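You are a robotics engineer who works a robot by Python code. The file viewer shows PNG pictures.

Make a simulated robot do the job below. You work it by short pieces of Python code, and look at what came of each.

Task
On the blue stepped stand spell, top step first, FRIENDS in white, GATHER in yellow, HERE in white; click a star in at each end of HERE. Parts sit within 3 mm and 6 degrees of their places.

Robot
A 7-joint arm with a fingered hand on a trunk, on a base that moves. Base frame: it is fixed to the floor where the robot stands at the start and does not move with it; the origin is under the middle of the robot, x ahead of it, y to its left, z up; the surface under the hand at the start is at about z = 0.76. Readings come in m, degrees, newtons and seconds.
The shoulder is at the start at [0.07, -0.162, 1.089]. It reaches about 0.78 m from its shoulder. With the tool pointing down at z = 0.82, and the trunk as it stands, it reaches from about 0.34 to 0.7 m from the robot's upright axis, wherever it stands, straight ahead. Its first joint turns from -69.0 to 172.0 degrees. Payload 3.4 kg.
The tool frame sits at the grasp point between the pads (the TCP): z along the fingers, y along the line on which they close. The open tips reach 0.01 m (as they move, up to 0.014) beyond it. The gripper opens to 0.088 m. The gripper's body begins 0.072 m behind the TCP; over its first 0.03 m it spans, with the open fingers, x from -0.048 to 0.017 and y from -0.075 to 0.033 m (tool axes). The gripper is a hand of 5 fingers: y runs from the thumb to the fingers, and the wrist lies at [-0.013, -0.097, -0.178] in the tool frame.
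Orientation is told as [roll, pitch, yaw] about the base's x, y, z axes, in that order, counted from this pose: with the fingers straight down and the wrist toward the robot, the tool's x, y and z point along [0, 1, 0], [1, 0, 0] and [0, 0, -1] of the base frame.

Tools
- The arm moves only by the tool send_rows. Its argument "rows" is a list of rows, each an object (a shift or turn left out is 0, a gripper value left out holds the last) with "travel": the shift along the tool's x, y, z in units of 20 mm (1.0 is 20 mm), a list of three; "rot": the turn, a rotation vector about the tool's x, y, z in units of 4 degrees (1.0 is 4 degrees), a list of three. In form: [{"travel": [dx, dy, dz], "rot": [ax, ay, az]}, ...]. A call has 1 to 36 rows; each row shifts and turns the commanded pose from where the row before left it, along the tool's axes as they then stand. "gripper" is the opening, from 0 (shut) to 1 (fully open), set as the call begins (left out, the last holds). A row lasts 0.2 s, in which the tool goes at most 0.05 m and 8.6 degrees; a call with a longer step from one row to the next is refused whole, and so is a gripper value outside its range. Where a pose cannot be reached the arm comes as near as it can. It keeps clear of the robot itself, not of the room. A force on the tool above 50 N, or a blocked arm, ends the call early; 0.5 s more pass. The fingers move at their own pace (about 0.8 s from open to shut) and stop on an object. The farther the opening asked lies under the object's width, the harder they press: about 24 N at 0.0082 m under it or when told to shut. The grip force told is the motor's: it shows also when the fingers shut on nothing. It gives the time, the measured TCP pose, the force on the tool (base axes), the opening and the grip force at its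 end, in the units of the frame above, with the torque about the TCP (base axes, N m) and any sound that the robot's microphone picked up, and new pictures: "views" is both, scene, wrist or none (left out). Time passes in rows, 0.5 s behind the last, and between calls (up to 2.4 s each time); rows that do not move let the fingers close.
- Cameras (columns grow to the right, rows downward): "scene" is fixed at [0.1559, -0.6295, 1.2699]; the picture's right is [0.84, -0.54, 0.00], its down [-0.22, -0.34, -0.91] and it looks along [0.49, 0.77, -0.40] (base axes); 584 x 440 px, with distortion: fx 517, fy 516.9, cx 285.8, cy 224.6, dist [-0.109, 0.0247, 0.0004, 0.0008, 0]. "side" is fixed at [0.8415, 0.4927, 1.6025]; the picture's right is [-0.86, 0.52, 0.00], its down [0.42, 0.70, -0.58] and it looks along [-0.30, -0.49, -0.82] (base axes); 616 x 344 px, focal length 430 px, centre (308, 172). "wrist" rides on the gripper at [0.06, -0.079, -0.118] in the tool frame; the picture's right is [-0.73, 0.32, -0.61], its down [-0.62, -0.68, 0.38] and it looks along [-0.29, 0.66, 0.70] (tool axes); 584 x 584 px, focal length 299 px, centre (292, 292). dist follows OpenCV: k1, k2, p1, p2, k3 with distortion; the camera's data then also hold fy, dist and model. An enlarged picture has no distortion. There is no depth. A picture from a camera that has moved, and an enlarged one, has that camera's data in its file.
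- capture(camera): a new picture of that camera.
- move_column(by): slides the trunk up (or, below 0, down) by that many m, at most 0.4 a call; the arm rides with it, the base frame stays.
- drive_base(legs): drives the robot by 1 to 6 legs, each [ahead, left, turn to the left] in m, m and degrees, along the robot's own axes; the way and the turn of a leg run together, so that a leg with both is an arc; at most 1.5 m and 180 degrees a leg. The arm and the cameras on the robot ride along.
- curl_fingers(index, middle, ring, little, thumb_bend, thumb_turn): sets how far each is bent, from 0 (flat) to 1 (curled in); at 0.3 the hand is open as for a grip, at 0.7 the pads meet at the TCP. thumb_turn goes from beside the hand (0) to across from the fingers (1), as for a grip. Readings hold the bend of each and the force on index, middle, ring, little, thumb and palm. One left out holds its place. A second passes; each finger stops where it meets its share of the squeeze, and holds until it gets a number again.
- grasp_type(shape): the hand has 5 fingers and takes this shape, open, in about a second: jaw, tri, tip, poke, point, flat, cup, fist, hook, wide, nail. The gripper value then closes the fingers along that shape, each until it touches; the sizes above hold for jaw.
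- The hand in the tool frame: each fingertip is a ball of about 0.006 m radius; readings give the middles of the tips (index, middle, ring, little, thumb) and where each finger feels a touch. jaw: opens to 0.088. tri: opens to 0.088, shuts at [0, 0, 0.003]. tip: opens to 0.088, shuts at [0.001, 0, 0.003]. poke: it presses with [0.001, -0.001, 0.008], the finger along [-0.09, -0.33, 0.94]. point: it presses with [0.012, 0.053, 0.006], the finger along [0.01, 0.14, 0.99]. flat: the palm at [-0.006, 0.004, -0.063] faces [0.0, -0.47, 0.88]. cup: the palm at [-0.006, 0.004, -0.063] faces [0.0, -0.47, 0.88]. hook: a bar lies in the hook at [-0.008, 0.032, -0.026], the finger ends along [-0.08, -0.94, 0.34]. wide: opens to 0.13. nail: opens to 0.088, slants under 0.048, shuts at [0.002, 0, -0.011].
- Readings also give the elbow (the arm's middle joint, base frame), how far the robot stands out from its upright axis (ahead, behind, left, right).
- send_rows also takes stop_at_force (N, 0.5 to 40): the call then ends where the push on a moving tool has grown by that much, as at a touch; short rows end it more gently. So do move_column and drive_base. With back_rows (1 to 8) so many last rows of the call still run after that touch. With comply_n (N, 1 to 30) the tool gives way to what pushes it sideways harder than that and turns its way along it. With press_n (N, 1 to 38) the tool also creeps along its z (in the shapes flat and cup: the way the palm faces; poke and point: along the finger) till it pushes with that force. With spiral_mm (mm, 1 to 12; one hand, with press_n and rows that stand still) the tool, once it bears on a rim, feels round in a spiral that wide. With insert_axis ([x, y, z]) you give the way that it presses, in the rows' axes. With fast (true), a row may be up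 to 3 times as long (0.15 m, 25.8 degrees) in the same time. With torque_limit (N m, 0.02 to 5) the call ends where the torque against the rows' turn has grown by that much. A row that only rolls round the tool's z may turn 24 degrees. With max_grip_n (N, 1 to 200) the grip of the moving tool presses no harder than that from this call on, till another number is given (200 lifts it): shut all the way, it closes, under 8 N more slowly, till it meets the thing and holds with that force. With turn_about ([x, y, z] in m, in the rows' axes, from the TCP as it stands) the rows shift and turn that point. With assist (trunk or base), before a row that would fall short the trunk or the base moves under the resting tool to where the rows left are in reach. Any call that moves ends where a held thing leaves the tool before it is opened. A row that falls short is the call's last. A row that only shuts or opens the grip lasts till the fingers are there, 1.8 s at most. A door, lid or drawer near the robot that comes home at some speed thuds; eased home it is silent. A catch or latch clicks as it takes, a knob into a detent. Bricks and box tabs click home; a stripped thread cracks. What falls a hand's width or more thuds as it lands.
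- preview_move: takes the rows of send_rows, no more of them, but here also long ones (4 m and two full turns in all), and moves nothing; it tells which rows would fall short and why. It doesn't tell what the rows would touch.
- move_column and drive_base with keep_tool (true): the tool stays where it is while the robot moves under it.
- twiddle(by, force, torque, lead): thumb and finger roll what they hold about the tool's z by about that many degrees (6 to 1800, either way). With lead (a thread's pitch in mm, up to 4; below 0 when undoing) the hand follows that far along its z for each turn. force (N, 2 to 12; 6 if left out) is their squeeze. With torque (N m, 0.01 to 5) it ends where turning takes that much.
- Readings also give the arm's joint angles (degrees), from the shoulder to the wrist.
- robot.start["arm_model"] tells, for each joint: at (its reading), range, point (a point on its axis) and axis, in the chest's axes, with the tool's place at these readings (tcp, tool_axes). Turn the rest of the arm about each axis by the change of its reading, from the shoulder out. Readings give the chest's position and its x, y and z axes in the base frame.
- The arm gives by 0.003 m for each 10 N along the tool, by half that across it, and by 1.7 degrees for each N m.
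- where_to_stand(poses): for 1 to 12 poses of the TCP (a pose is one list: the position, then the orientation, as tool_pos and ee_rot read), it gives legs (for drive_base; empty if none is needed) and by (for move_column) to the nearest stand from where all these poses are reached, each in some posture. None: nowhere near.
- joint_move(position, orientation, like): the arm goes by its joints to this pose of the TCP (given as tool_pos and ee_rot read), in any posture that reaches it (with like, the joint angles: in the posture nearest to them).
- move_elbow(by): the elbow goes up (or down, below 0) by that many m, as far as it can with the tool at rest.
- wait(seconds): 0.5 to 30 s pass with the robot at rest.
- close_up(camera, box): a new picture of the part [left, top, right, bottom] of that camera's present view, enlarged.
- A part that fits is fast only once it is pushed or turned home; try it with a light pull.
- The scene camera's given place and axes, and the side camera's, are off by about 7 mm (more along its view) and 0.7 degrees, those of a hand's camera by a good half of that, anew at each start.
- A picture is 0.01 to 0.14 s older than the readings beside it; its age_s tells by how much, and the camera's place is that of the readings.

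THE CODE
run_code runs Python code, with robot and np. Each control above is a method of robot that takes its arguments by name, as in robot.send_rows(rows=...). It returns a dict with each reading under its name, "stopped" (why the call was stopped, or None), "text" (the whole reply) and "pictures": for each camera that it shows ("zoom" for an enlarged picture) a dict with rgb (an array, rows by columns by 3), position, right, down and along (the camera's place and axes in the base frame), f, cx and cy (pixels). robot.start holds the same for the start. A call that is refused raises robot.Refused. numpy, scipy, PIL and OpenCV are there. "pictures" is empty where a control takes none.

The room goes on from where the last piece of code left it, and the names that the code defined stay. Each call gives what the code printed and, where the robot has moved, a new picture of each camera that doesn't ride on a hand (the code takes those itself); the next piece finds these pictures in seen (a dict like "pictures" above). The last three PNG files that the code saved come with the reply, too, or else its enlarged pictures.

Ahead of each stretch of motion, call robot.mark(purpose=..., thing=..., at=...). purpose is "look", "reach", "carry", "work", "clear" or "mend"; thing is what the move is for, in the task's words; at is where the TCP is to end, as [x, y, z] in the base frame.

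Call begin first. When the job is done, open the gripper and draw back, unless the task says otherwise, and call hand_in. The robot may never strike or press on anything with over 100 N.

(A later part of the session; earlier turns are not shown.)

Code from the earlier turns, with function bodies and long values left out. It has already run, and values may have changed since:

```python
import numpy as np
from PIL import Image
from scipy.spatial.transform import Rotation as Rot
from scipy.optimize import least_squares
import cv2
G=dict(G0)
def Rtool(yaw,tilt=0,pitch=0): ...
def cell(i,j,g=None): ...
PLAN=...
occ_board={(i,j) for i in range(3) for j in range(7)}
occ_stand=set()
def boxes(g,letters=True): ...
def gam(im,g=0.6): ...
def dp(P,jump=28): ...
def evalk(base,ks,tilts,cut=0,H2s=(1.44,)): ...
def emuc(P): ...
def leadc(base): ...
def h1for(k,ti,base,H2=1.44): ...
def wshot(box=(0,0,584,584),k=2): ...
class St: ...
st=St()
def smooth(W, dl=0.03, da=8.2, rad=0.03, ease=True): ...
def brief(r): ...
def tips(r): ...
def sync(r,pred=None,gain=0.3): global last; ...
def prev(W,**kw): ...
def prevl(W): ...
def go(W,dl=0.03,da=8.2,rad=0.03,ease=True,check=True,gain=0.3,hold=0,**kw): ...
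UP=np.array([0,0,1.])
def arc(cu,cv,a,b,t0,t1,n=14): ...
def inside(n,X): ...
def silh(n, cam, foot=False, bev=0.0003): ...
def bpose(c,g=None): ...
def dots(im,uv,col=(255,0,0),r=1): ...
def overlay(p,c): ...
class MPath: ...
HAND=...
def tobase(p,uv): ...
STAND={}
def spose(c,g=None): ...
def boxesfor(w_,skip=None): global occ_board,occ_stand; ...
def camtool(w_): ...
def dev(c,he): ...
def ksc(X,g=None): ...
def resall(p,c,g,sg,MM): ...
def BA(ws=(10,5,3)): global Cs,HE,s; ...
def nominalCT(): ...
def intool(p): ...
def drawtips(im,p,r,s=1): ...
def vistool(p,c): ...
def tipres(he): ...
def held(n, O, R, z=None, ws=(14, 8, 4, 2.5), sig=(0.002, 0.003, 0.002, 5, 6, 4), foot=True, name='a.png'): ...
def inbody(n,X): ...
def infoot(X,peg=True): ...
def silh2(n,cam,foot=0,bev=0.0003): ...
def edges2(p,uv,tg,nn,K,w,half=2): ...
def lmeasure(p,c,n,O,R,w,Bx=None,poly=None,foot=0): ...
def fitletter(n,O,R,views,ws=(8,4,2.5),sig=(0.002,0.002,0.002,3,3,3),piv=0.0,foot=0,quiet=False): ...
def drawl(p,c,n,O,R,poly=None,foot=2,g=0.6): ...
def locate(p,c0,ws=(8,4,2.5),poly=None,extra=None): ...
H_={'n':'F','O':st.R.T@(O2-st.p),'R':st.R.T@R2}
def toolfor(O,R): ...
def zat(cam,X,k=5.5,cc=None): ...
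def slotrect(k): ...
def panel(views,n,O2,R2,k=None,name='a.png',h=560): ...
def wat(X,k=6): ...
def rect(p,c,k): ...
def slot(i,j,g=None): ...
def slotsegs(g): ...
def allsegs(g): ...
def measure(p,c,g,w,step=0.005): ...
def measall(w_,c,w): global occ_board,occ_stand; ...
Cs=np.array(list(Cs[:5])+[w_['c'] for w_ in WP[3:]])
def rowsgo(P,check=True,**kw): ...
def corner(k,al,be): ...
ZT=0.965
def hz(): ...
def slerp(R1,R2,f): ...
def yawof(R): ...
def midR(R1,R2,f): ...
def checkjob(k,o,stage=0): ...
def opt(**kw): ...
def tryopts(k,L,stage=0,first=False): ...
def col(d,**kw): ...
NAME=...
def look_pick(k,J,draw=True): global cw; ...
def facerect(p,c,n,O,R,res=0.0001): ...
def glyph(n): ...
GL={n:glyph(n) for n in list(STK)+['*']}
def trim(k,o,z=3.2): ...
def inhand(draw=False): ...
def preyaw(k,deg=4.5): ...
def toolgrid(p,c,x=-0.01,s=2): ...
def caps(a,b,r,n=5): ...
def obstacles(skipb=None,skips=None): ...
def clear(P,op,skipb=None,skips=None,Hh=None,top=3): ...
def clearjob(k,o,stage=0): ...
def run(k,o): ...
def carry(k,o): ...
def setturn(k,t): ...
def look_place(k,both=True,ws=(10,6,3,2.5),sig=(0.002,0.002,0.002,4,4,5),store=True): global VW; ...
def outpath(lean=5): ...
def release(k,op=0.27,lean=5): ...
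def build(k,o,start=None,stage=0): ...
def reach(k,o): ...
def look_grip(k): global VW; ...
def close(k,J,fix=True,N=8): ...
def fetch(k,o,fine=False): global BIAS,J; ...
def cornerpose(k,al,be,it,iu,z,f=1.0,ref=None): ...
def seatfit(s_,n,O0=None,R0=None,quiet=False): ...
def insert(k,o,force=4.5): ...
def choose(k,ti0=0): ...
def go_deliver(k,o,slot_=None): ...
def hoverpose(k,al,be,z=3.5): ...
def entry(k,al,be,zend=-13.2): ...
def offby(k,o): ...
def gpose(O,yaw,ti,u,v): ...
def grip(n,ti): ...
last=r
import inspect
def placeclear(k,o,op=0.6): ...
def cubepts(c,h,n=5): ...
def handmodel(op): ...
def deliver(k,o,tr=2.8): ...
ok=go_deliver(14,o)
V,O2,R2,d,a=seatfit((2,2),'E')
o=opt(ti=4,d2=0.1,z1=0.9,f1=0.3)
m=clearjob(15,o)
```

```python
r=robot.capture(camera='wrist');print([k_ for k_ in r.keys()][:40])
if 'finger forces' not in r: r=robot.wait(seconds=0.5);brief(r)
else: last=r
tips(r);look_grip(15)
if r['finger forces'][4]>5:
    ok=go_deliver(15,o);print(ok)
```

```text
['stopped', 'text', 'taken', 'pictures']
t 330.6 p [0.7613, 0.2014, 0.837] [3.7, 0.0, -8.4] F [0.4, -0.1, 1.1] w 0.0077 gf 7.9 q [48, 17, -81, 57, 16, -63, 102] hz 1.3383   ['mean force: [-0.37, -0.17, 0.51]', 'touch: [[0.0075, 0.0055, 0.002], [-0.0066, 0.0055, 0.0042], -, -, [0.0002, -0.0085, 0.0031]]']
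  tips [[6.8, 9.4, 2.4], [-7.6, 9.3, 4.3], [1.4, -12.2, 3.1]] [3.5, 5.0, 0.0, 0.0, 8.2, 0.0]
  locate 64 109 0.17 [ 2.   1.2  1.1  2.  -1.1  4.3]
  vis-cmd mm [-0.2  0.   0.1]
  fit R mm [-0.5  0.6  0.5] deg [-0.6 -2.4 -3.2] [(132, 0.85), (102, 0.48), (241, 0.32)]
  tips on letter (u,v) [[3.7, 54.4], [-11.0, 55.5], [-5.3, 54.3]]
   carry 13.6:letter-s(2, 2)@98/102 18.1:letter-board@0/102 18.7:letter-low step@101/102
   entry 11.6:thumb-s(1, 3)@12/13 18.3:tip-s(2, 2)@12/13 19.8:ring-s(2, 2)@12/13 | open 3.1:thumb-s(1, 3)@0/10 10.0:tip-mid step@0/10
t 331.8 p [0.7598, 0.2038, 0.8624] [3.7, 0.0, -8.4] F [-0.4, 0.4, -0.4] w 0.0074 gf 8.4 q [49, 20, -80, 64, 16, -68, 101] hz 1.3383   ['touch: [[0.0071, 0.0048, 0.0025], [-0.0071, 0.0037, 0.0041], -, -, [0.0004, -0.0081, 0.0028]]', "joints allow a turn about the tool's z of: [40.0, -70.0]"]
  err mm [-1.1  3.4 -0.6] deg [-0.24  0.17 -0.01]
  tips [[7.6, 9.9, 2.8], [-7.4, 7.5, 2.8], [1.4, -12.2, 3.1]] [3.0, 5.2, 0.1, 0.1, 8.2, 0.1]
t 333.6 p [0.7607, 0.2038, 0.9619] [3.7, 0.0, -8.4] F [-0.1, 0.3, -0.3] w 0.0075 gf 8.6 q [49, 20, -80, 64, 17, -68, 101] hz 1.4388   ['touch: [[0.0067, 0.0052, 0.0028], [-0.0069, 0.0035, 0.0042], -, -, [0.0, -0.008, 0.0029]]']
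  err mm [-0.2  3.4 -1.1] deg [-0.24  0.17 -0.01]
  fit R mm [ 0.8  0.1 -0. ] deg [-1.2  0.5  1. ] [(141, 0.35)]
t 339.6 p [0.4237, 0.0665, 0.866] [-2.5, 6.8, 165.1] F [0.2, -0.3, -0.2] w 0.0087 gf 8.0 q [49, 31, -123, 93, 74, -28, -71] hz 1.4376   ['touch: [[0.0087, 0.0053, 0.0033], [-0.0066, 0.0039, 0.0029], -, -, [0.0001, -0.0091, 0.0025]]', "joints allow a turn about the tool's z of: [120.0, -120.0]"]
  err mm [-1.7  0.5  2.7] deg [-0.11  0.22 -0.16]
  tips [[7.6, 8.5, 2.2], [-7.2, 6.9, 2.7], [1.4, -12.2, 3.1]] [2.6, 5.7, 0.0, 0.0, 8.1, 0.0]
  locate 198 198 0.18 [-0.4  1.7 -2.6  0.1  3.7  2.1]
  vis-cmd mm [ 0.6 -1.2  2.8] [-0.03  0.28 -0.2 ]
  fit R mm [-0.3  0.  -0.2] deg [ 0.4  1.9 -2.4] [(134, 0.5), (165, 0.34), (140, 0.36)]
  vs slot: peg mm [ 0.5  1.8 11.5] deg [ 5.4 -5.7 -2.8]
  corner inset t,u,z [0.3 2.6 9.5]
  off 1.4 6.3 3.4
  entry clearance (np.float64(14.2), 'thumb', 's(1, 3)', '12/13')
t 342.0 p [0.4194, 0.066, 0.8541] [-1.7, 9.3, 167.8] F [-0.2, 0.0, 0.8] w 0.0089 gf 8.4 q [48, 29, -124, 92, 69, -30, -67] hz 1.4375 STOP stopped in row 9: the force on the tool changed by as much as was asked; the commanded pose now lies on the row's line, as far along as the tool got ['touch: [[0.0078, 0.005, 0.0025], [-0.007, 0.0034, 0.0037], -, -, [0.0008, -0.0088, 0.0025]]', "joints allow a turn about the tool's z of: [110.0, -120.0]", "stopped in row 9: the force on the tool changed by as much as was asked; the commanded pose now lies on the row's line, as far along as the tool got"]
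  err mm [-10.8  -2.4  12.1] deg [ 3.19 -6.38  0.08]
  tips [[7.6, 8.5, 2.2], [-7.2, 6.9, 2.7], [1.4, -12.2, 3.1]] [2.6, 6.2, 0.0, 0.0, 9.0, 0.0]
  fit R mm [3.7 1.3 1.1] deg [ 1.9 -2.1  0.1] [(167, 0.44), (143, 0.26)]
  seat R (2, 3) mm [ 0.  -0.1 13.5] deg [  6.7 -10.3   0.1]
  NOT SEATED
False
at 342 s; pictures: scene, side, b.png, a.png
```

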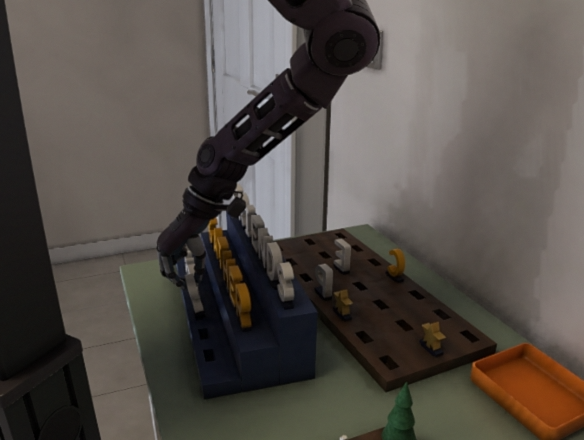

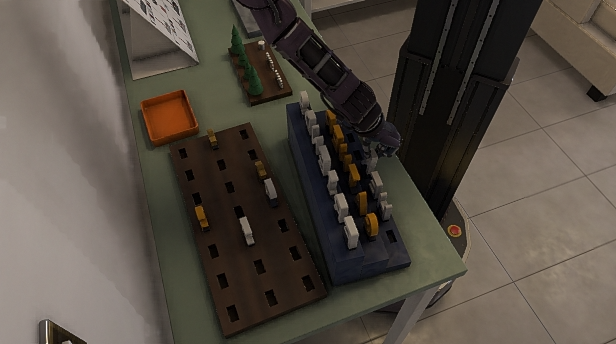

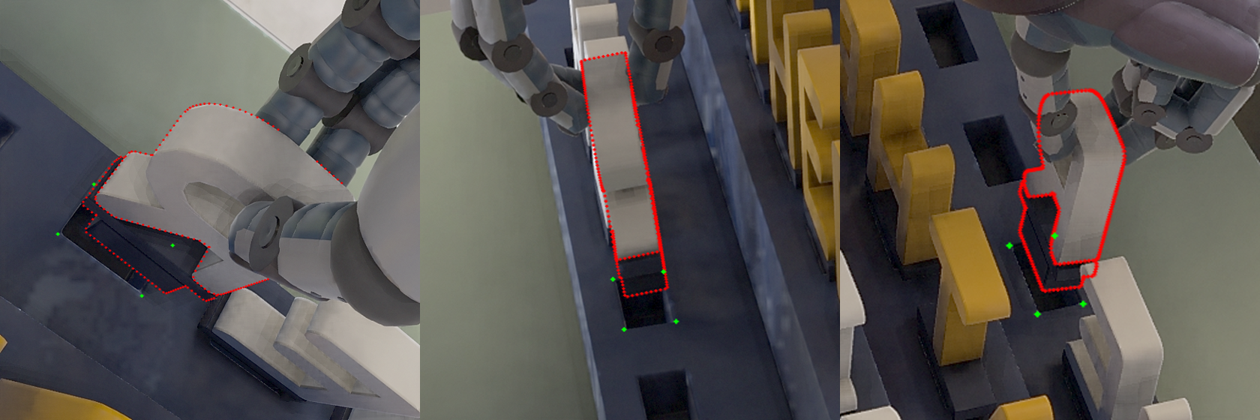

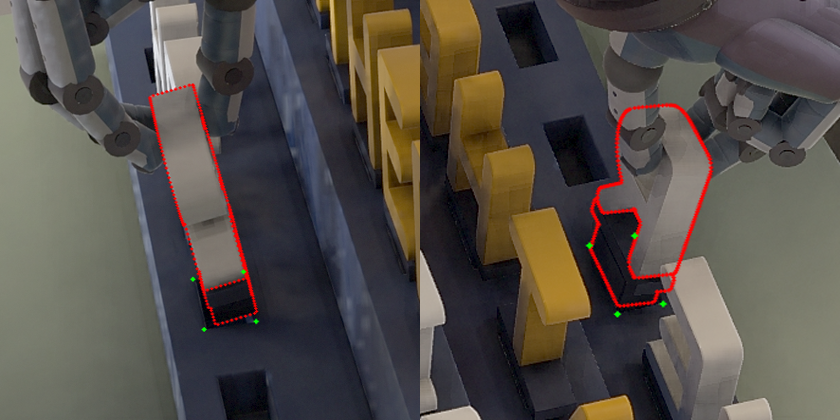

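```python
look_place((2,3),ws=(10,6,3,2.5));corner((2,3),5,-8);print(offby(15,o))
O,R=spose((2,3));O2=st.p+st.R@H_['O'];R2=st.R@H_['R']
print([ (R.T@(O2+R2@np.array([a*0.007,b*0.014,-0.012])-O)*1000).round(1).tolist() for a in(-1,1) for b in(-1,1)])
```

```text
locate 168 168 0.15 [-0.8  1.7 -1.7 -2.1  2.   0.6]
  vis-cmd mm [ 1.4 -0.9  0.9] [ 0.08 -0.09 -0.15]
  fit R mm [-0.   0.1  0.3] deg [ 1.9 -2.2  0. ] [(137, 0.56), (156, 0.24), (144, 0.37)]
  vs slot: peg mm [2.4 1.6 1.7] deg [  6.8 -10.4  -0.1]
  corner inset t,u,z [ 3.   2.2 -1.2]
(np.float64(1.0867423108305547), np.float64(-3.479839169725829), np.float64(3.0658819331221747))
[[-4.4, -12.2, -1.2], [-4.6, 15.6, 2.1], [9.4, -12.4, 1.3], [9.2, 15.4, 4.6]]
at 342 s; pictures: a.png
```

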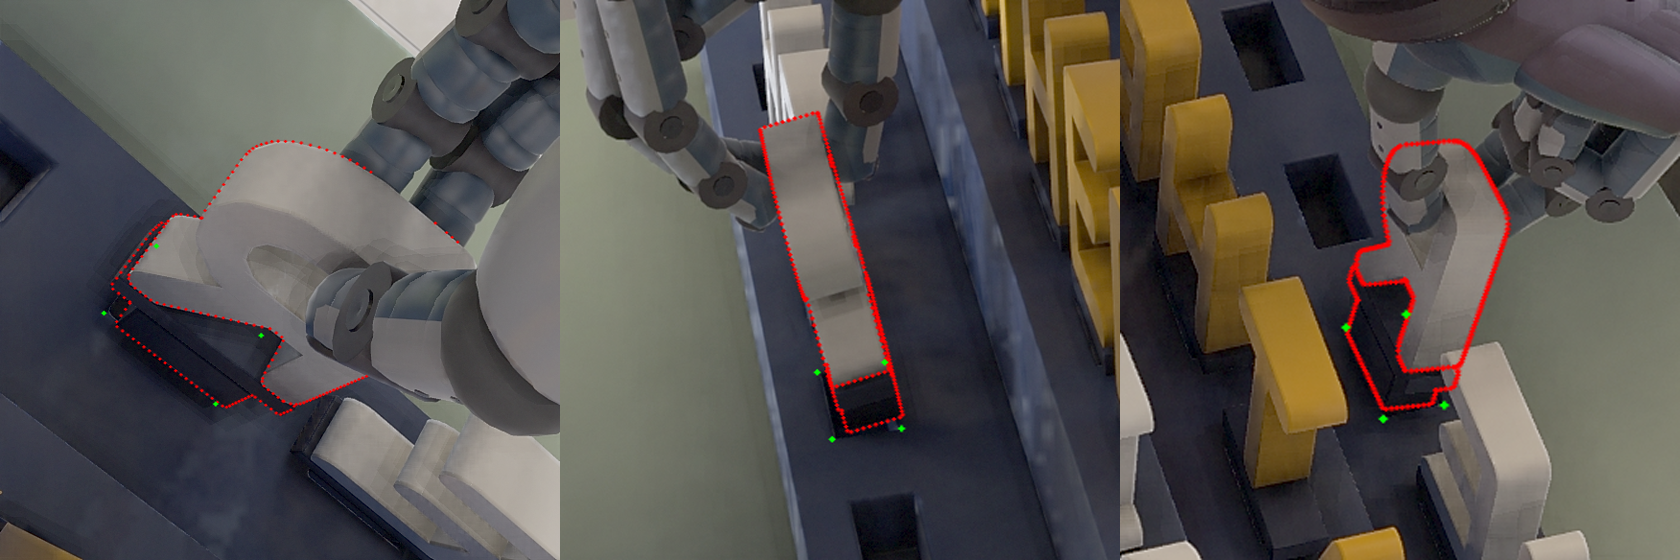

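```python
def finish(k,o,force=5.5):
    s_=PLAN[k][2];robot.mark(purpose='mend',thing=NAME[k],at=toolfor(*spose(s_))[0].tolist())
    E=entry(s_,o['al'],o['be'])
    P=[toolfor(*cornerpose(s_,o['al'],o['be'],1.5,1.4,-0.9)),toolfor(*cornerpose(s_,o['al'],o['be'],0.3,0.2,-1.0)),toolfor(*cornerpose(s_,o['al'],o['be'],-0.9,-1.1,-1.2))]+E[6:]
    r=rowsgo(P,stop_at_force=force);tips(r)
    V,O2,R2,d,a=seatfit(s_,H_['n'],st.p+st.R@H_['O'],st.R@H_['R']);panel(V,H_['n'],O2,R2,s_,h=420)
    ok=d[2]<0.6 and abs(d[:2]).max()<1.8;print('  seated' if ok else '  NOT SEATED')
    if ok: occ_stand.add(s_);STAND[s_]=PLAN[k][0]
    return ok
ok=finish(15,o)
```

```text
t 344.3 p [0.4283, 0.0701, 0.8427] [4.7, 1.7, 168.2] F [-0.1, 0.2, 0.7] w 0.0089 gf 8.2 q [44, 26, -116, 77, 98, -39, -96] hz 1.4379   ['touch: [[0.0076, 0.0052, 0.0025], [-0.0074, 0.004, 0.0033], -, -, [-0.0003, -0.0088, 0.0031]]', "joints allow a turn about the tool's z of: [30.0, -140.0]"]
  err mm [-2.1  1.8  1.1] deg [-0.29 -0.23  0.01]
  tips [[7.6, 8.5, 2.2], [-7.2, 6.9, 2.7], [1.4, -12.2, 3.1]] [2.5, 6.1, 0.0, 0.1, 8.7, 0.0]
  fit R mm [ 0.2 -0.4  0.5] deg [-0.9  0.4 -1. ] [(161, 0.26), (101, 0.2)]
  seat R (2, 3) mm [-0.2 -0.4 -0.3] deg [-0.8 -2.6 -1. ]
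  seated
at 344 s; pictures: scene, side, a.png
```

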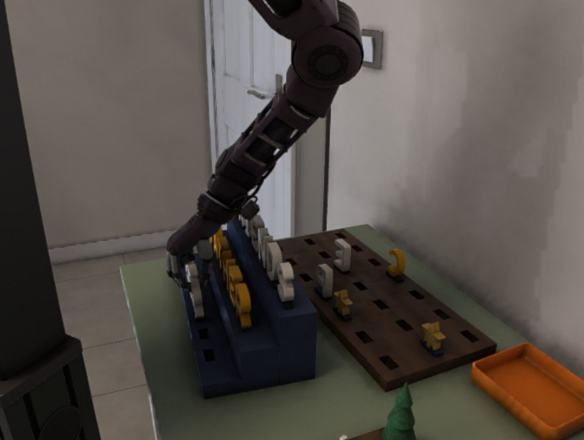

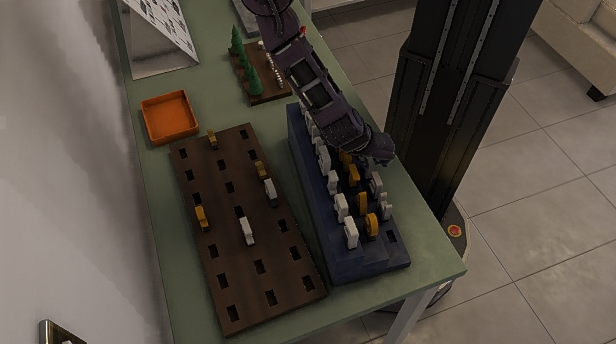

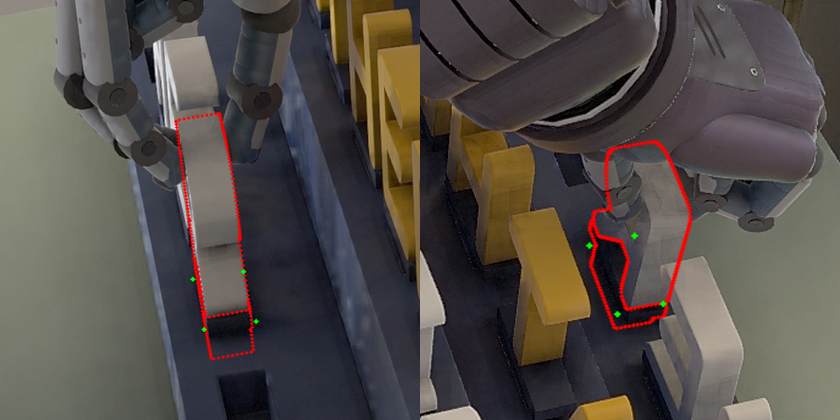

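```python
release(15,op=0.32,lean=4)
V,O2,R2,d,a=seatfit((2,3),'R');panel(V,'R',O2,R2,(2,3),name='b.png',h=360)
o=None
for ti in (4,10,0):
    oo=opt(ti=ti,z1=0.9,f1=0.3);tx=checkjob(16,oo);print(ti,tx[:120])
    if tx.startswith('every') and o is None: o=oo
if o and abs(d).max()<1.5:
    m=clearjob(16,o)
    if m[0]>9 and m[1]>8:
        fetch(16,o)
        if last['finger forces'][4]<6:
            r=robot.wait(seconds=0.5);brief(r);tips(r);look_grip(16)
```

```text
t 347.4 p [0.428, 0.0681, 0.9587] [4.9, 5.5, 168.1] F [-0.4, 0.2, 0.8] w 0.0277 gf 0.1 q [61, 35, -122, 110, 80, -42, -63] hz 1.4376   ["joints allow a turn about the tool's z of: [160.0, -120.0]"]
  err mm [-2.4 -0.2  0.7] deg [-0.14 -0.07 -0.12]
  fit R mm [-0.3 -0.2 -0.7] deg [ 0.1 -0.1 -0.9] [(164, 0.11), (140, 0.19)]
  seat R (2, 3) mm [-0.3 -0.2 -0.7] deg [ 0.1 -0.1 -0.9]
4 every row is in reach
10 every row is in reach
0 every row is in reach
   reach 34.3:tip-s(0, 3)@12/82 34.9:tip-s(0, 2)@19/82 38.7:tip-s(0, 4)@12/82
   carry 15.0:letter-s(2, 3)@97/101 18.3:letter-board@0/101 18.6:letter-low step@100/101
   entry 14.2:thumb-s(1, 4)@12/13 20.8:ring-s(2, 3)@12/13 21.0:tip-s(2, 3)@12/13 | open 5.6:thumb-s(1, 4)@0/10 11.8:tip-mid step@0/10
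   clearance [(34.3, 'tip', 's(0, 3)', '22/92'), (34.9, 'tip', 's(0, 2)', '29/92')]
t 352.8 p [0.7399, 0.0687, 0.8385] [4.0, 0.3, -8.2] F [0.6, -0.6, -0.1] w 0.0317 gf 0.0 q [23, 23, -53, 54, -6, -46, 94] hz 1.4374   ["joints allow a turn about the tool's z of: [50.0, -80.0]"]
  err mm [-1.8  2.5  0.4] deg [0.04 0.3  0.23]
  locate 41 59 0.05 [ 0.6 -1.2 -1.8  1.3  0.4 -0. ]
  vis-cmd mm [-1.7  1.6  0.6] [0.04 0.06 0.09]
  off grasp (t,left,up) mm [-1.7  1.9  0.8]
t 354.3 p [0.7402, 0.0674, 0.8374] [3.7, 0.1, -8.6] F [-1.1, -0.1, 0.8] w 0.0063 gf 8.5 q [23, 23, -52, 53, -6, -45, 95] hz 1.4374   ['mean force: [-0.04, -0.3, 0.32]', 'touch: [[0.0077, 0.0072, 0.0035], [-0.007, 0.0068, 0.0041], -, -, [-0.0004, -0.0058, 0.0029]]', "joints allow a turn about the tool's z of: [40.0, -80.0]"]
  err mm [-0.5  0.7 -0.7] deg [-0.28  0.14 -0.17]
  tips [[6.5, 12.1, 4.0], [-7.9, 10.1, 3.7], [-0.1, -9.2, 2.7]] [3.0, 4.5, 0.1, 0.0, 7.5, 0.0]
  locate 31 46 0.05 [ 1.  -1.   0.2  0.  -0.1  0.9]
  vis-cmd mm [0.1 0.9 0.2]
  fit E mm [-0.1 -0.4  0.4] deg [-0.2 -1.9 -1.6] [(128, 0.37), (195, 0.34), (172, 0.34)]
  tips on letter (u,v) [[6.0, 55.9], [-8.4, 55.2], [-1.2, 55.2]]
at 354 s; pictures: scene, side, b.png, a.png
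```

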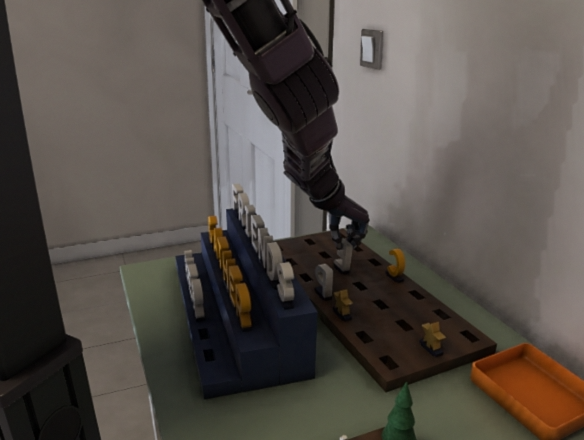

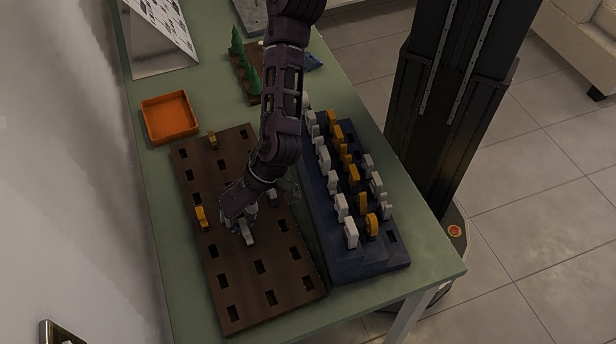

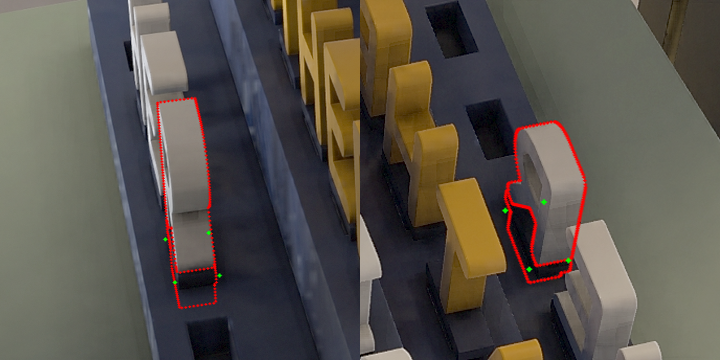

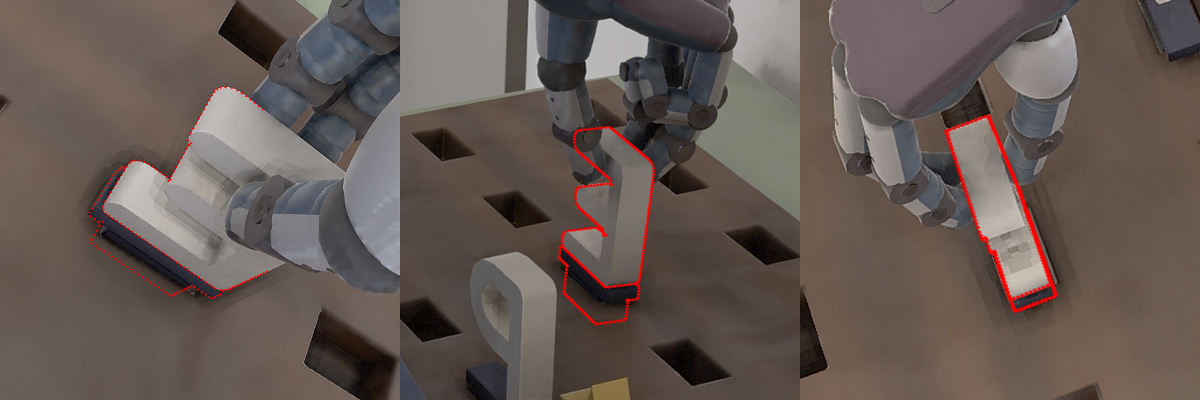

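```python
def deliver(k,o,tr=2.8):
    carry(k,o)
    if last['stopped']: return False
    Image.open('a.png').resize((1260,420)).save('b.png')
    d,z,a=offby(k,o);print('  off',round(d,1),round(z,1),round(a,1))
    if d>10 or a>9 or z<-2: return False
    if d>tr or a>3 or z>4.5:
        trim(k,o);d,z,a=offby(k,o);print('  off',round(d,1),round(z,1),round(a,1));Image.open('a.png').resize((1260,420)).save('b.png')
        if d>3.5: return False
    E=entry(PLAN[k][2],o['al'],o['be']);cl=clear(E,0,top=1)[0];print('  entry clearance',cl)
    if cl[0]<2: return False
    return insert(k,o,5.5)
ok=go_deliver(16,o);print(ok)
```

```text
carry 14.5:letter-s(2, 3)@98/101 17.9:letter-board@0/101 18.7:letter-low step@100/101
   entry 6.8:thumb-s(1, 4)@12/13 16.9:flange-s(0, 4)@12/13 17.7:tip-mid step@12/13 | open -1.8:thumb-s(1, 4)@0/10 7.2:tip-s(1, 4)@0/10
rows 32
t 360.9 p [0.4091, 0.0078, 0.8616] [-1.1, 3.8, 165.0] F [0.3, 1.1, 0.1] w 0.0079 gf 8.2 q [34, 43, -106, 96, 74, -36, -85] hz 1.4377   ['touch: [[0.0064, 0.0069, 0.0036], [-0.0073, 0.0066, 0.0031], -, -, [-0.0001, -0.0065, 0.0031]]', "joints allow a turn about the tool's z of: [120.0, -120.0]"]
  err mm [ 0.5 -0.4 -2.2] deg [0.04 0.06 0.32]
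  tips [[7.1, 11.2, 3.4], [-6.5, 10.7, 2.7], [-0.1, -11.6, 2.7]] [3.1, 5.3, 0.1, 0.1, 8.4, 0.1]
  locate 83 83 0.11 [-0.2  1.4 -1.6 -0.7  0.6  0.8]
  vis-cmd mm [ 2.2 -1.9 -2.1] [0.05 0.09 0.23]
  fit E mm [ 0.8 -0.   0.9] deg [-0.8  2.7 -0.6] [(125, 0.34), (247, 0.38), (120, 0.28)]
  vs slot: peg mm [-0.7 -0.5  7.7] deg [ 4.3 -5.2 -0.7]
  corner inset t,u,z [-0.4  0.   6. ]
  off 3.8 2.5 2.9
t 361.5 p [0.4089, 0.0089, 0.8592] [-1.4, 6.7, 164.9] F [0.3, 0.4, -0.1] w 0.0079 gf 8.1 q [33, 43, -106, 97, 66, -36, -78] hz 1.4377   ['touch: [[0.007, 0.0071, 0.0026], [-0.0075, 0.0068, 0.0018], -, -, [-0.0002, -0.0068, 0.0029]]', "joints allow a turn about the tool's z of: [120.0, -120.0]"]
  err mm [-1.6  0.4  0.2] deg [-0.36 -0.02 -0.24]
  locate 85 85 0.44 [-7.7 -1.2  9.1 -2.8 -4.6 -4.2]
  vis-cmd mm [ -5.4  -2.8 -10.8] [-0.3  -0.37 -0.12]
  fit E mm [-0.2  0.4 -1.9] deg [-0.1  0.8 -0.4] [(118, 0.5), (10, 1.26), (60, 0.8)]
  vs slot: peg mm [-3.  -1.5 -7.4] deg [ 4.8 -7.7 -0.8]
  corner inset t,u,z [-2.6 -0.9 -9.5]
  off 6.1 -12.5 0.6
False
at 362 s; pictures: scene, side, a.png, b.png
```

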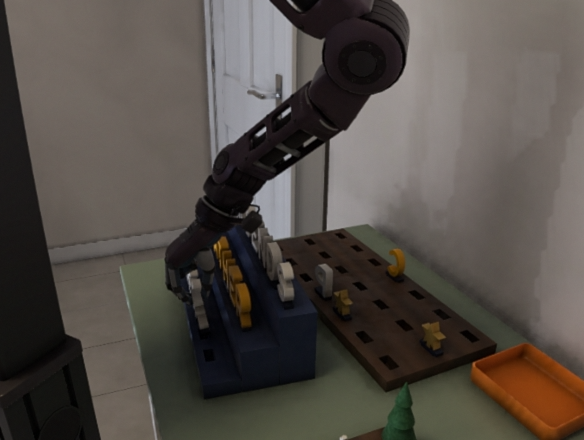

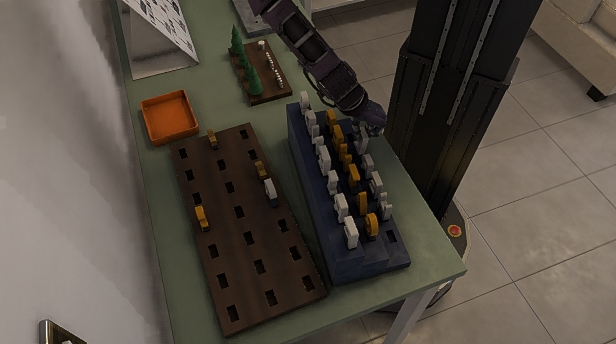

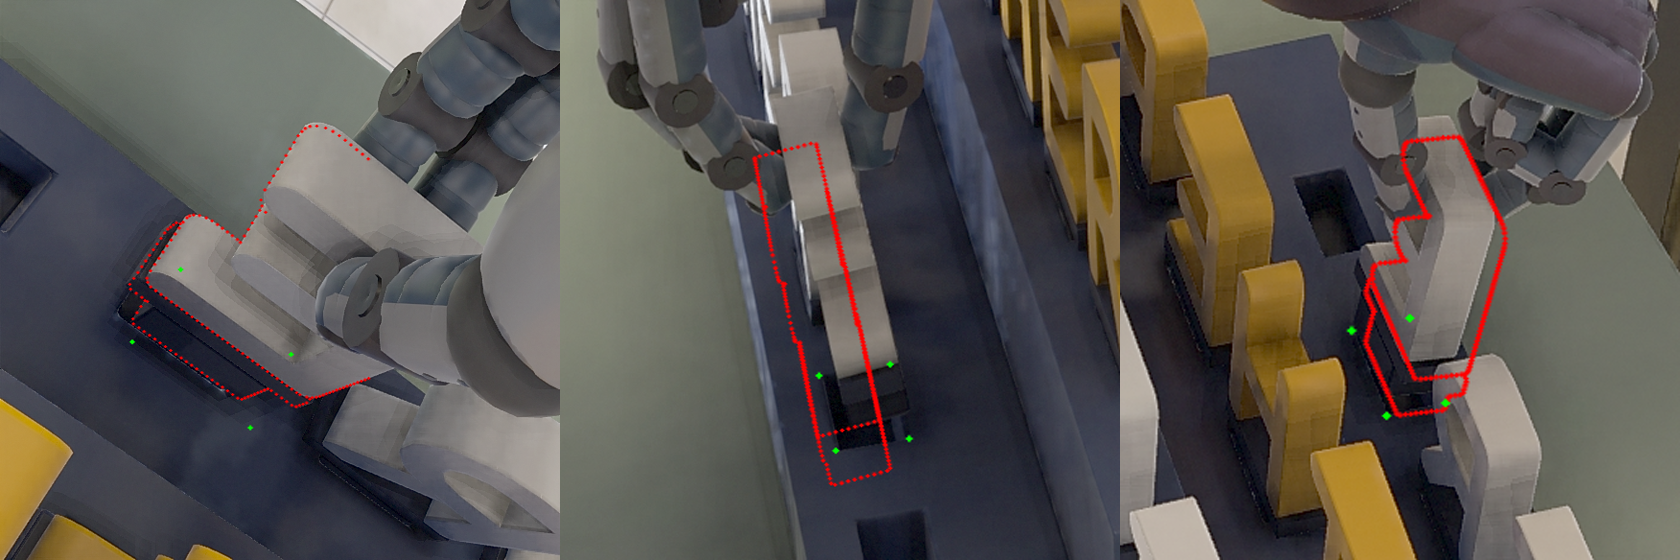

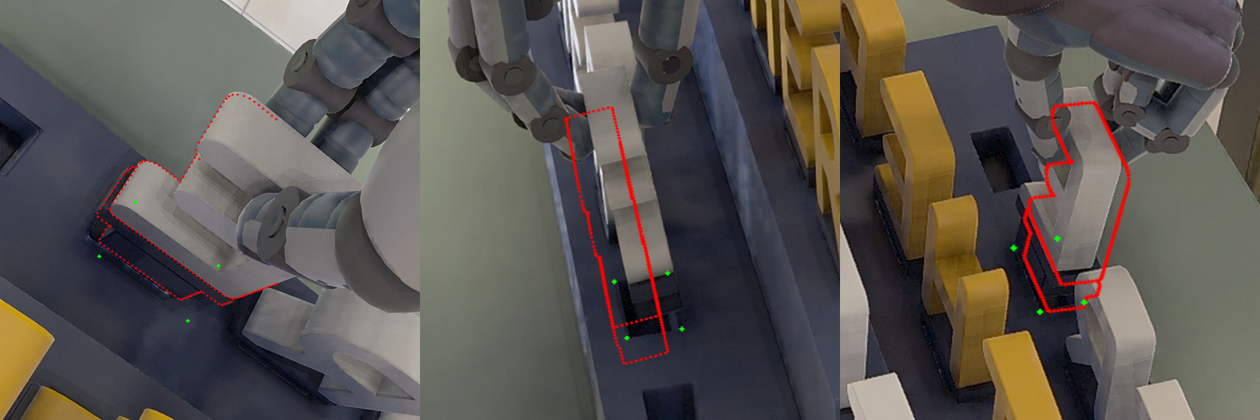

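```python
Image.new('RGB',(8,8)).save('a.png')
```

```text
at 362 s; pictures: a.png
```

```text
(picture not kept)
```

```python
st.p=st.p+np.array([5.4,2.8,10.8])/1000;st.R=Rot.from_rotvec([0.3,0.37,0.12],degrees=True).as_matrix()@st.R
H_['O']=H_['O']+H_['R']@np.array([0.2,-0.4,1.9])/1000
_locate1=locate
def locate(p,c0,ws=(8,4,2.5),poly=None,extra=None):
    import io,contextlib
    best=None
    for d0,w2 in (([0,0,0,0,0,0],ws),([0,1.5,-1.7,-1,1.5,1],ws),([0,1.5,-1.7,-1,1.5,1],(14,8,4,2.5)),([0,0,0,0,0,0],(14,8,4,2.5))):
        w_=dict(p=p,board=set(occ_board),stand=set(occ_stand),poly=poly or HAND);sg=allsegs(G)
        c=c0.copy();c[:3]+=np.array(d0[:3])/1000
        for w in w2:
            M=measall(w_,c,w)
            def rs(x):
                e=resall(p,x,G,sg,M);return np.r_[np.sign(e)*np.sqrt(np.log1p((e/(w/3))**2)),dev(x,c0)/([.002]*3+[.003]*3)]
            c=least_squares(rs,c,x_scale=0.002).x
        e=resall(p,c,G,sg,M);sc=np.sum(abs(e)<0.4)-0.3*np.sum((dev(c,c0)*1000/2.5)**2)
        if best is None or sc>best[0]: best=(sc,c,w_,len(e),np.median(abs(e)))
        if np.median(abs(e))<0.2 and abs(dev(c,c0)).max()<0.004: break
    sc,c,w_,ne,me=best;print('  locate',ne,me.round(2),(dev(c,c0)*1000).round(1));return c,w_
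V,O2,R2,d,a=seatfit((2,4),'E',st.p+st.R@H_['O'],st.R@H_['R'])
look_place((2,4),ws=(8,5,3,2.5));corner((2,4),5,-8);print(offby(16,o))
```

```text
fit E mm [ 1.5 -1.4  0.1] deg [-0.3 -0.8  0.2] [(249, 0.35), (127, 0.12)]
  seat E (2, 4) mm [ 0.8 -0.  17.3] deg [ 4.6 -8.  -0.5]
  locate 138 0.14 [-1.5  1.5 -1.2  0.4  1.3  1.3]
  vis-cmd mm [ 0.5 -1.4 -0.1] [-0.2   0.06 -0.35]
  fit E mm [-0.1 -0.   0. ] deg [ 0.1 -0.8  0.6] [(127, 0.72), (251, 0.33), (126, 0.28)]
  vs slot: peg mm [2.5 1.  5.3] deg [ 4.8 -8.  -0.5]
  corner inset t,u,z [3.  1.6 3.2]
(np.float64(1.6293826863537777), np.float64(0.11853417832630164), np.float64(0.25683087440559144))
at 362 s; pictures: a.png
```

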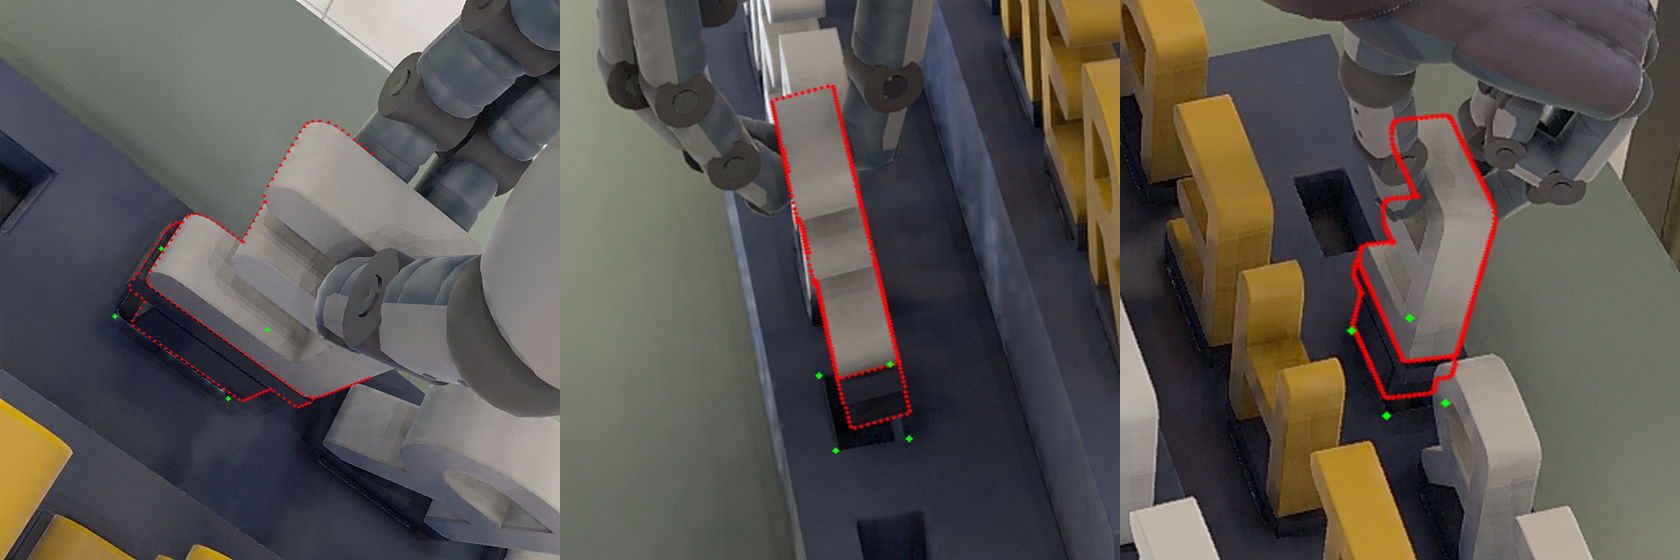

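```python
E=entry((2,4),5,-8);cl=clear(E,0,top=2);print(cl)
if cl[0][0]>3: ok=insert(16,o,5.5)
```

```text
[(np.float64(9.6), 'thumb', 's(1, 4)', '12/13'), (np.float64(18.4), 'tip', 'mid step', '12/13')]
t 364.5 p [0.4141, 0.0119, 0.8439] [2.9, 1.7, 165.9] F [-1.0, -0.7, -1.1] w 0.0079 gf 8.4 q [35, 38, -107, 86, 85, -38, -94] hz 1.4376   ['touch: [[0.007, 0.0069, 0.0035], [-0.0076, 0.007, 0.0037], -, -, [-0.0003, -0.0074, 0.0032]]', "joints allow a turn about the tool's z of: [120.0, -130.0]"]
  err mm [-2.   1.3  2.5] deg [ 0.15 -0.32  0.44]
  tips [[7.1, 11.2, 3.4], [-6.5, 10.7, 2.7], [-0.1, -11.6, 2.7]] [3.1, 5.3, 0.0, 0.1, 8.3, 0.1]
  fit E mm [ 0.3 -0.2  1.5] deg [ 0.3 -0.1  0.1] [(175, 0.13), (82, 0.27)]
  seat E (2, 4) mm [-0.1 -0.2  0.6] deg [ 0.3 -3.1  0.1]
  NOT SEATED
at 365 s; pictures: scene, side, a.png
```

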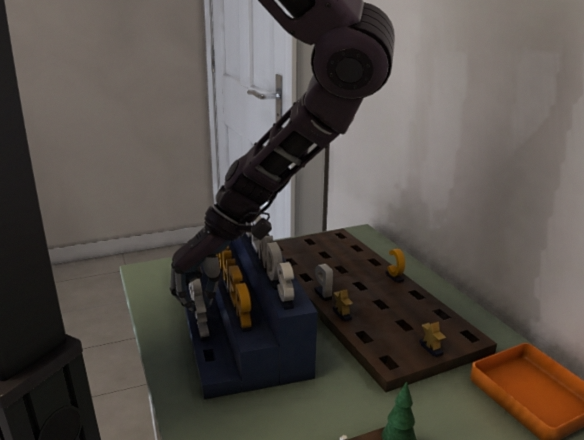

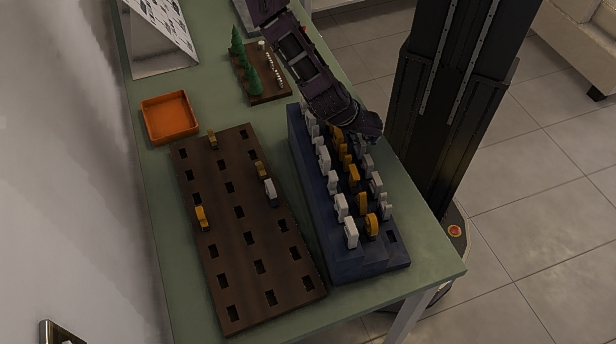

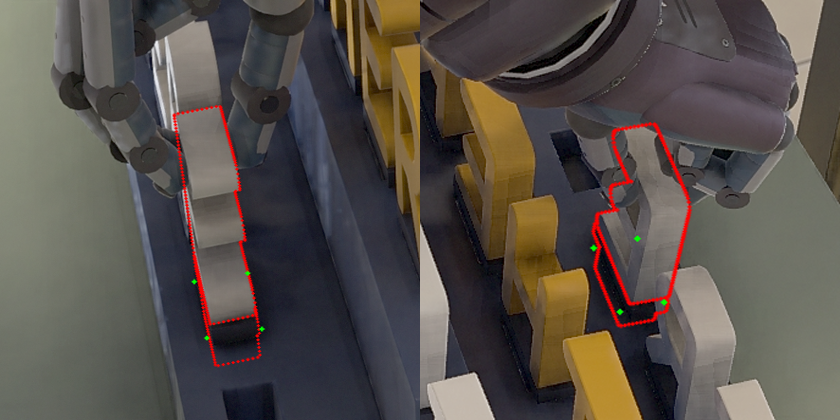

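```python
occ_stand.add((2,4));STAND[(2,4)]='E'
release(16,op=0.26,lean=5)
V,O2,R2,d,a=seatfit((2,4),'E');panel(V,'E',O2,R2,(2,4),name='b.png',h=360)
ims=[]
for c in ((0,4),(1,6)):
    row=[]
    for cam,C in (('scene',Cs[0]),('side',Cs[1])):
        z=zat(cam,cell(*c)+0.025*UP,7);im=gam(z['rgb']);m=(im.shape[1]-im.shape[0])//2;row.append(cv2.resize(im[:,m:m+im.shape[0]],(500,500),interpolation=cv2.INTER_CUBIC))
    ims.append(np.hstack(row))
Image.fromarray(np.vstack(ims)).save('a.png')
```

```text
t 367.4 p [0.4125, 0.0122, 0.9595] [3.0, 6.6, 165.8] F [-1.1, 0.1, -0.7] w 0.0245 gf 0.0 q [45, 49, -108, 119, 65, -49, -63] hz 1.4375   ["joints allow a turn about the tool's z of: [170.0, -110.0]"]
  err mm [-3.6  1.6  1.5] deg [ 0.23 -0.24  0.36]
  fit E mm [-0.  -0.7 -0.6] deg [-0.1 -0.   0.2] [(192, 0.14), (133, 0.16)]
  seat E (2, 4) mm [-0.  -0.7 -0.6] deg [-0.1 -0.   0.2]
at 367 s; pictures: scene, side, b.png, a.png
```

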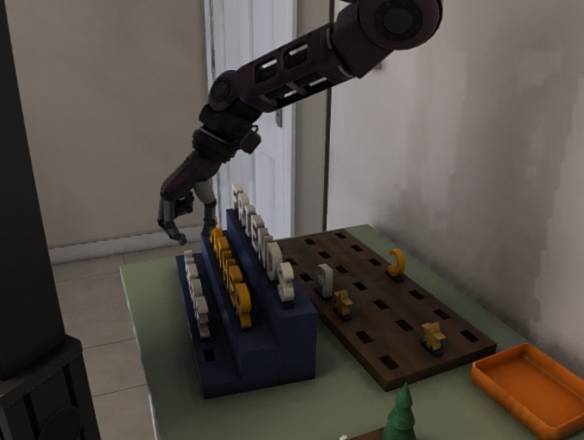

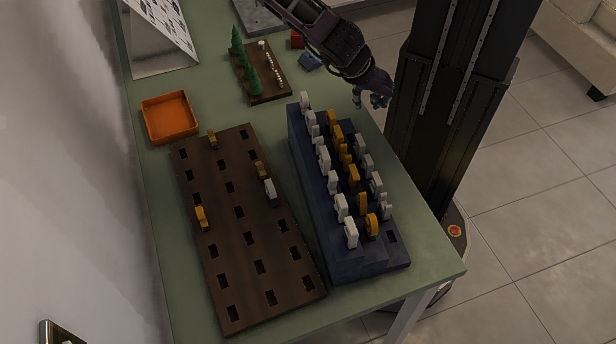

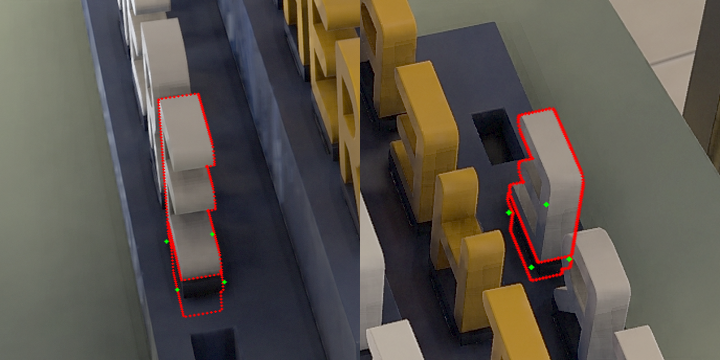

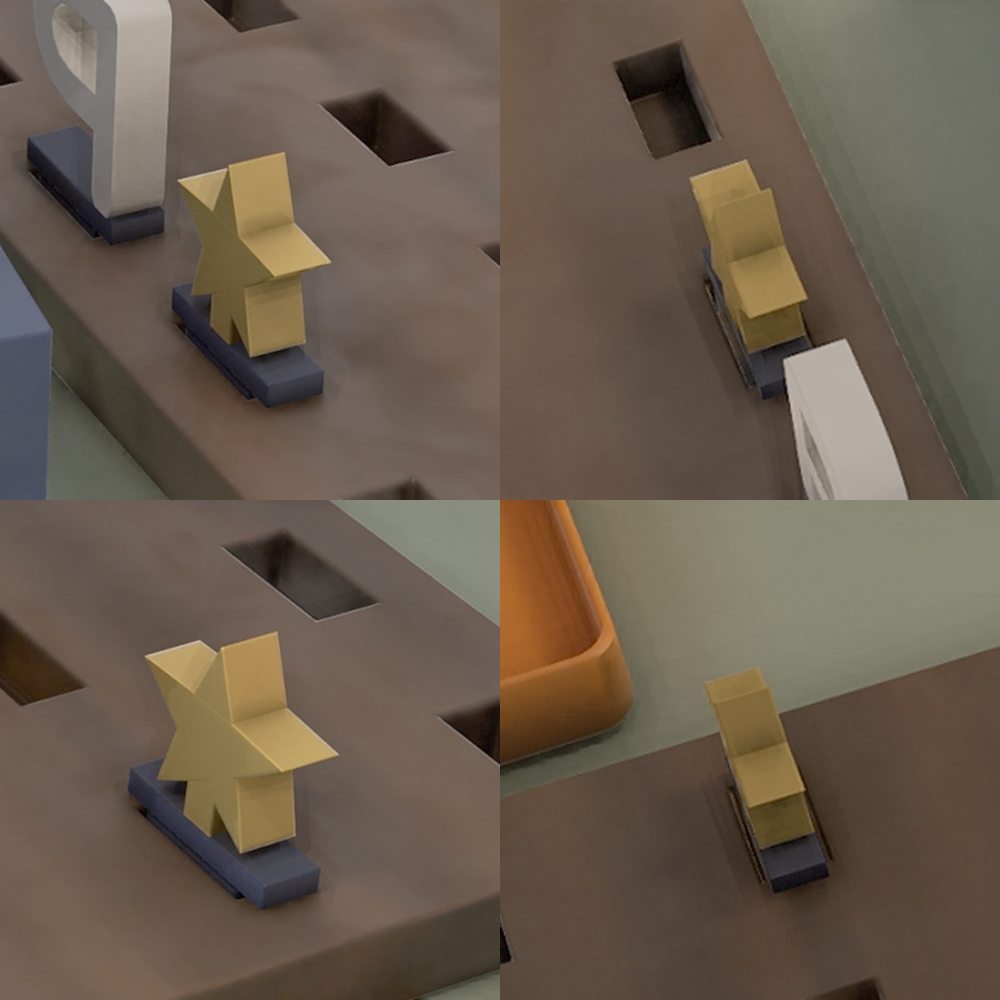

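```python
ims=[]
for c in ((0,4),(1,6)):
    Ob,Rb=bpose(c);occ_board.discard(c);Bx=boxes(G);occ_board.add(c)
    V=[(zat('scene',Ob+0.025*UP,6),Cs[0],Bx,None),(zat('side',Ob+0.025*UP,6),Cs[1],Bx,None)]
    O2,R2=fitletter('*',Ob,Rb,V,(10,6,3,2.5),(0.0015,0.0015,0.002,3,3,3),0,1)
    panel(V,'*',O2,R2,None,h=500);ims.append(np.array(Image.open('a.png')))
Image.fromarray(np.vstack(ims)).save('a.png')
P=GL['*']['P'];print(len(P));
ap=cv2.approxPolyDP((P*1e5).astype(np.int32).reshape(-1,1,2),60,True).reshape(-1,2)/100;print(ap.tolist())
print(robot.start['arm_model'])
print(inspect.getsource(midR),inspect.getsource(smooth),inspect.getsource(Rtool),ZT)
```

```text
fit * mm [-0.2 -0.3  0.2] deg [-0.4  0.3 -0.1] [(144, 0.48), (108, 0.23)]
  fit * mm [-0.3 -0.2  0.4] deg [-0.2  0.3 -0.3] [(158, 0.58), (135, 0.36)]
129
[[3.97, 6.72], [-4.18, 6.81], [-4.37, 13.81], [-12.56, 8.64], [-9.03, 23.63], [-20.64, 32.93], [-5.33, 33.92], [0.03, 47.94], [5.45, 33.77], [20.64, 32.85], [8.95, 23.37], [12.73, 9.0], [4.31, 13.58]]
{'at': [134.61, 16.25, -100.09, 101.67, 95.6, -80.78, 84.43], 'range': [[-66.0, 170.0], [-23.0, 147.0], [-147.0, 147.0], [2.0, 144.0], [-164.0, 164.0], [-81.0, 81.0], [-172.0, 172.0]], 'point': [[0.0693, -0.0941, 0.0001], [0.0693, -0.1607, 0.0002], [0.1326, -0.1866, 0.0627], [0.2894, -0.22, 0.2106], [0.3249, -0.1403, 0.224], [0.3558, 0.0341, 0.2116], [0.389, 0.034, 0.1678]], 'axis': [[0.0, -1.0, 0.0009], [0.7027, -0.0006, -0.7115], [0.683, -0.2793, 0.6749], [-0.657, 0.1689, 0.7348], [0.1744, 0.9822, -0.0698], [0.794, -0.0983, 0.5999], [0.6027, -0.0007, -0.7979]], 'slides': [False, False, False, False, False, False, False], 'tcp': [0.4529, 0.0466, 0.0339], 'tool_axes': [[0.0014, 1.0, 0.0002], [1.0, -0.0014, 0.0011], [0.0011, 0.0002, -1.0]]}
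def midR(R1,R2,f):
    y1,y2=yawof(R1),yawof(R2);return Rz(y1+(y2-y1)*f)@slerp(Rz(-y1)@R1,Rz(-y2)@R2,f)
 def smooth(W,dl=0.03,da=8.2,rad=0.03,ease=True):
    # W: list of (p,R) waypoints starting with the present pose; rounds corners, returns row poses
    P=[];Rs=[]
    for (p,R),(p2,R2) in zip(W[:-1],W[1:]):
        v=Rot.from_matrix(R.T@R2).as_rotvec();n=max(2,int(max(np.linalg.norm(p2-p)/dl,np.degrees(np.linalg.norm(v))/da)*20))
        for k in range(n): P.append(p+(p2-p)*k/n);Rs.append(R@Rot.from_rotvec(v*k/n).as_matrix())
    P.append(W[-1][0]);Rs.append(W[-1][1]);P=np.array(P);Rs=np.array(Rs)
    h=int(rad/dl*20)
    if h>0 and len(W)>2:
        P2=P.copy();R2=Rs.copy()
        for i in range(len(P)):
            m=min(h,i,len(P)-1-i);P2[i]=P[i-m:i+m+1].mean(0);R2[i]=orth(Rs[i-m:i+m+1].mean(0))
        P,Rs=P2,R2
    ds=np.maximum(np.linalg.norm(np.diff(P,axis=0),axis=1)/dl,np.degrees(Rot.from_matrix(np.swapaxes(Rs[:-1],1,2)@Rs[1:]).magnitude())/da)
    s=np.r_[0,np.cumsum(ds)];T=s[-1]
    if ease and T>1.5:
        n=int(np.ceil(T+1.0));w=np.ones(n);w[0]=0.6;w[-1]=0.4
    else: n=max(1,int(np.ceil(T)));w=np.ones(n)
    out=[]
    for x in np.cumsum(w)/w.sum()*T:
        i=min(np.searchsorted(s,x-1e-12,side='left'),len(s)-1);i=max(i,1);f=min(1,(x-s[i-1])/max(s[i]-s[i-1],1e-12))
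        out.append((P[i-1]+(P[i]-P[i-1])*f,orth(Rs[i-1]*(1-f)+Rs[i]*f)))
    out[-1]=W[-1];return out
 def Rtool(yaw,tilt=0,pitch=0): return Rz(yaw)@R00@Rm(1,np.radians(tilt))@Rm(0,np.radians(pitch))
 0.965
at 367 s; pictures: a.png
```

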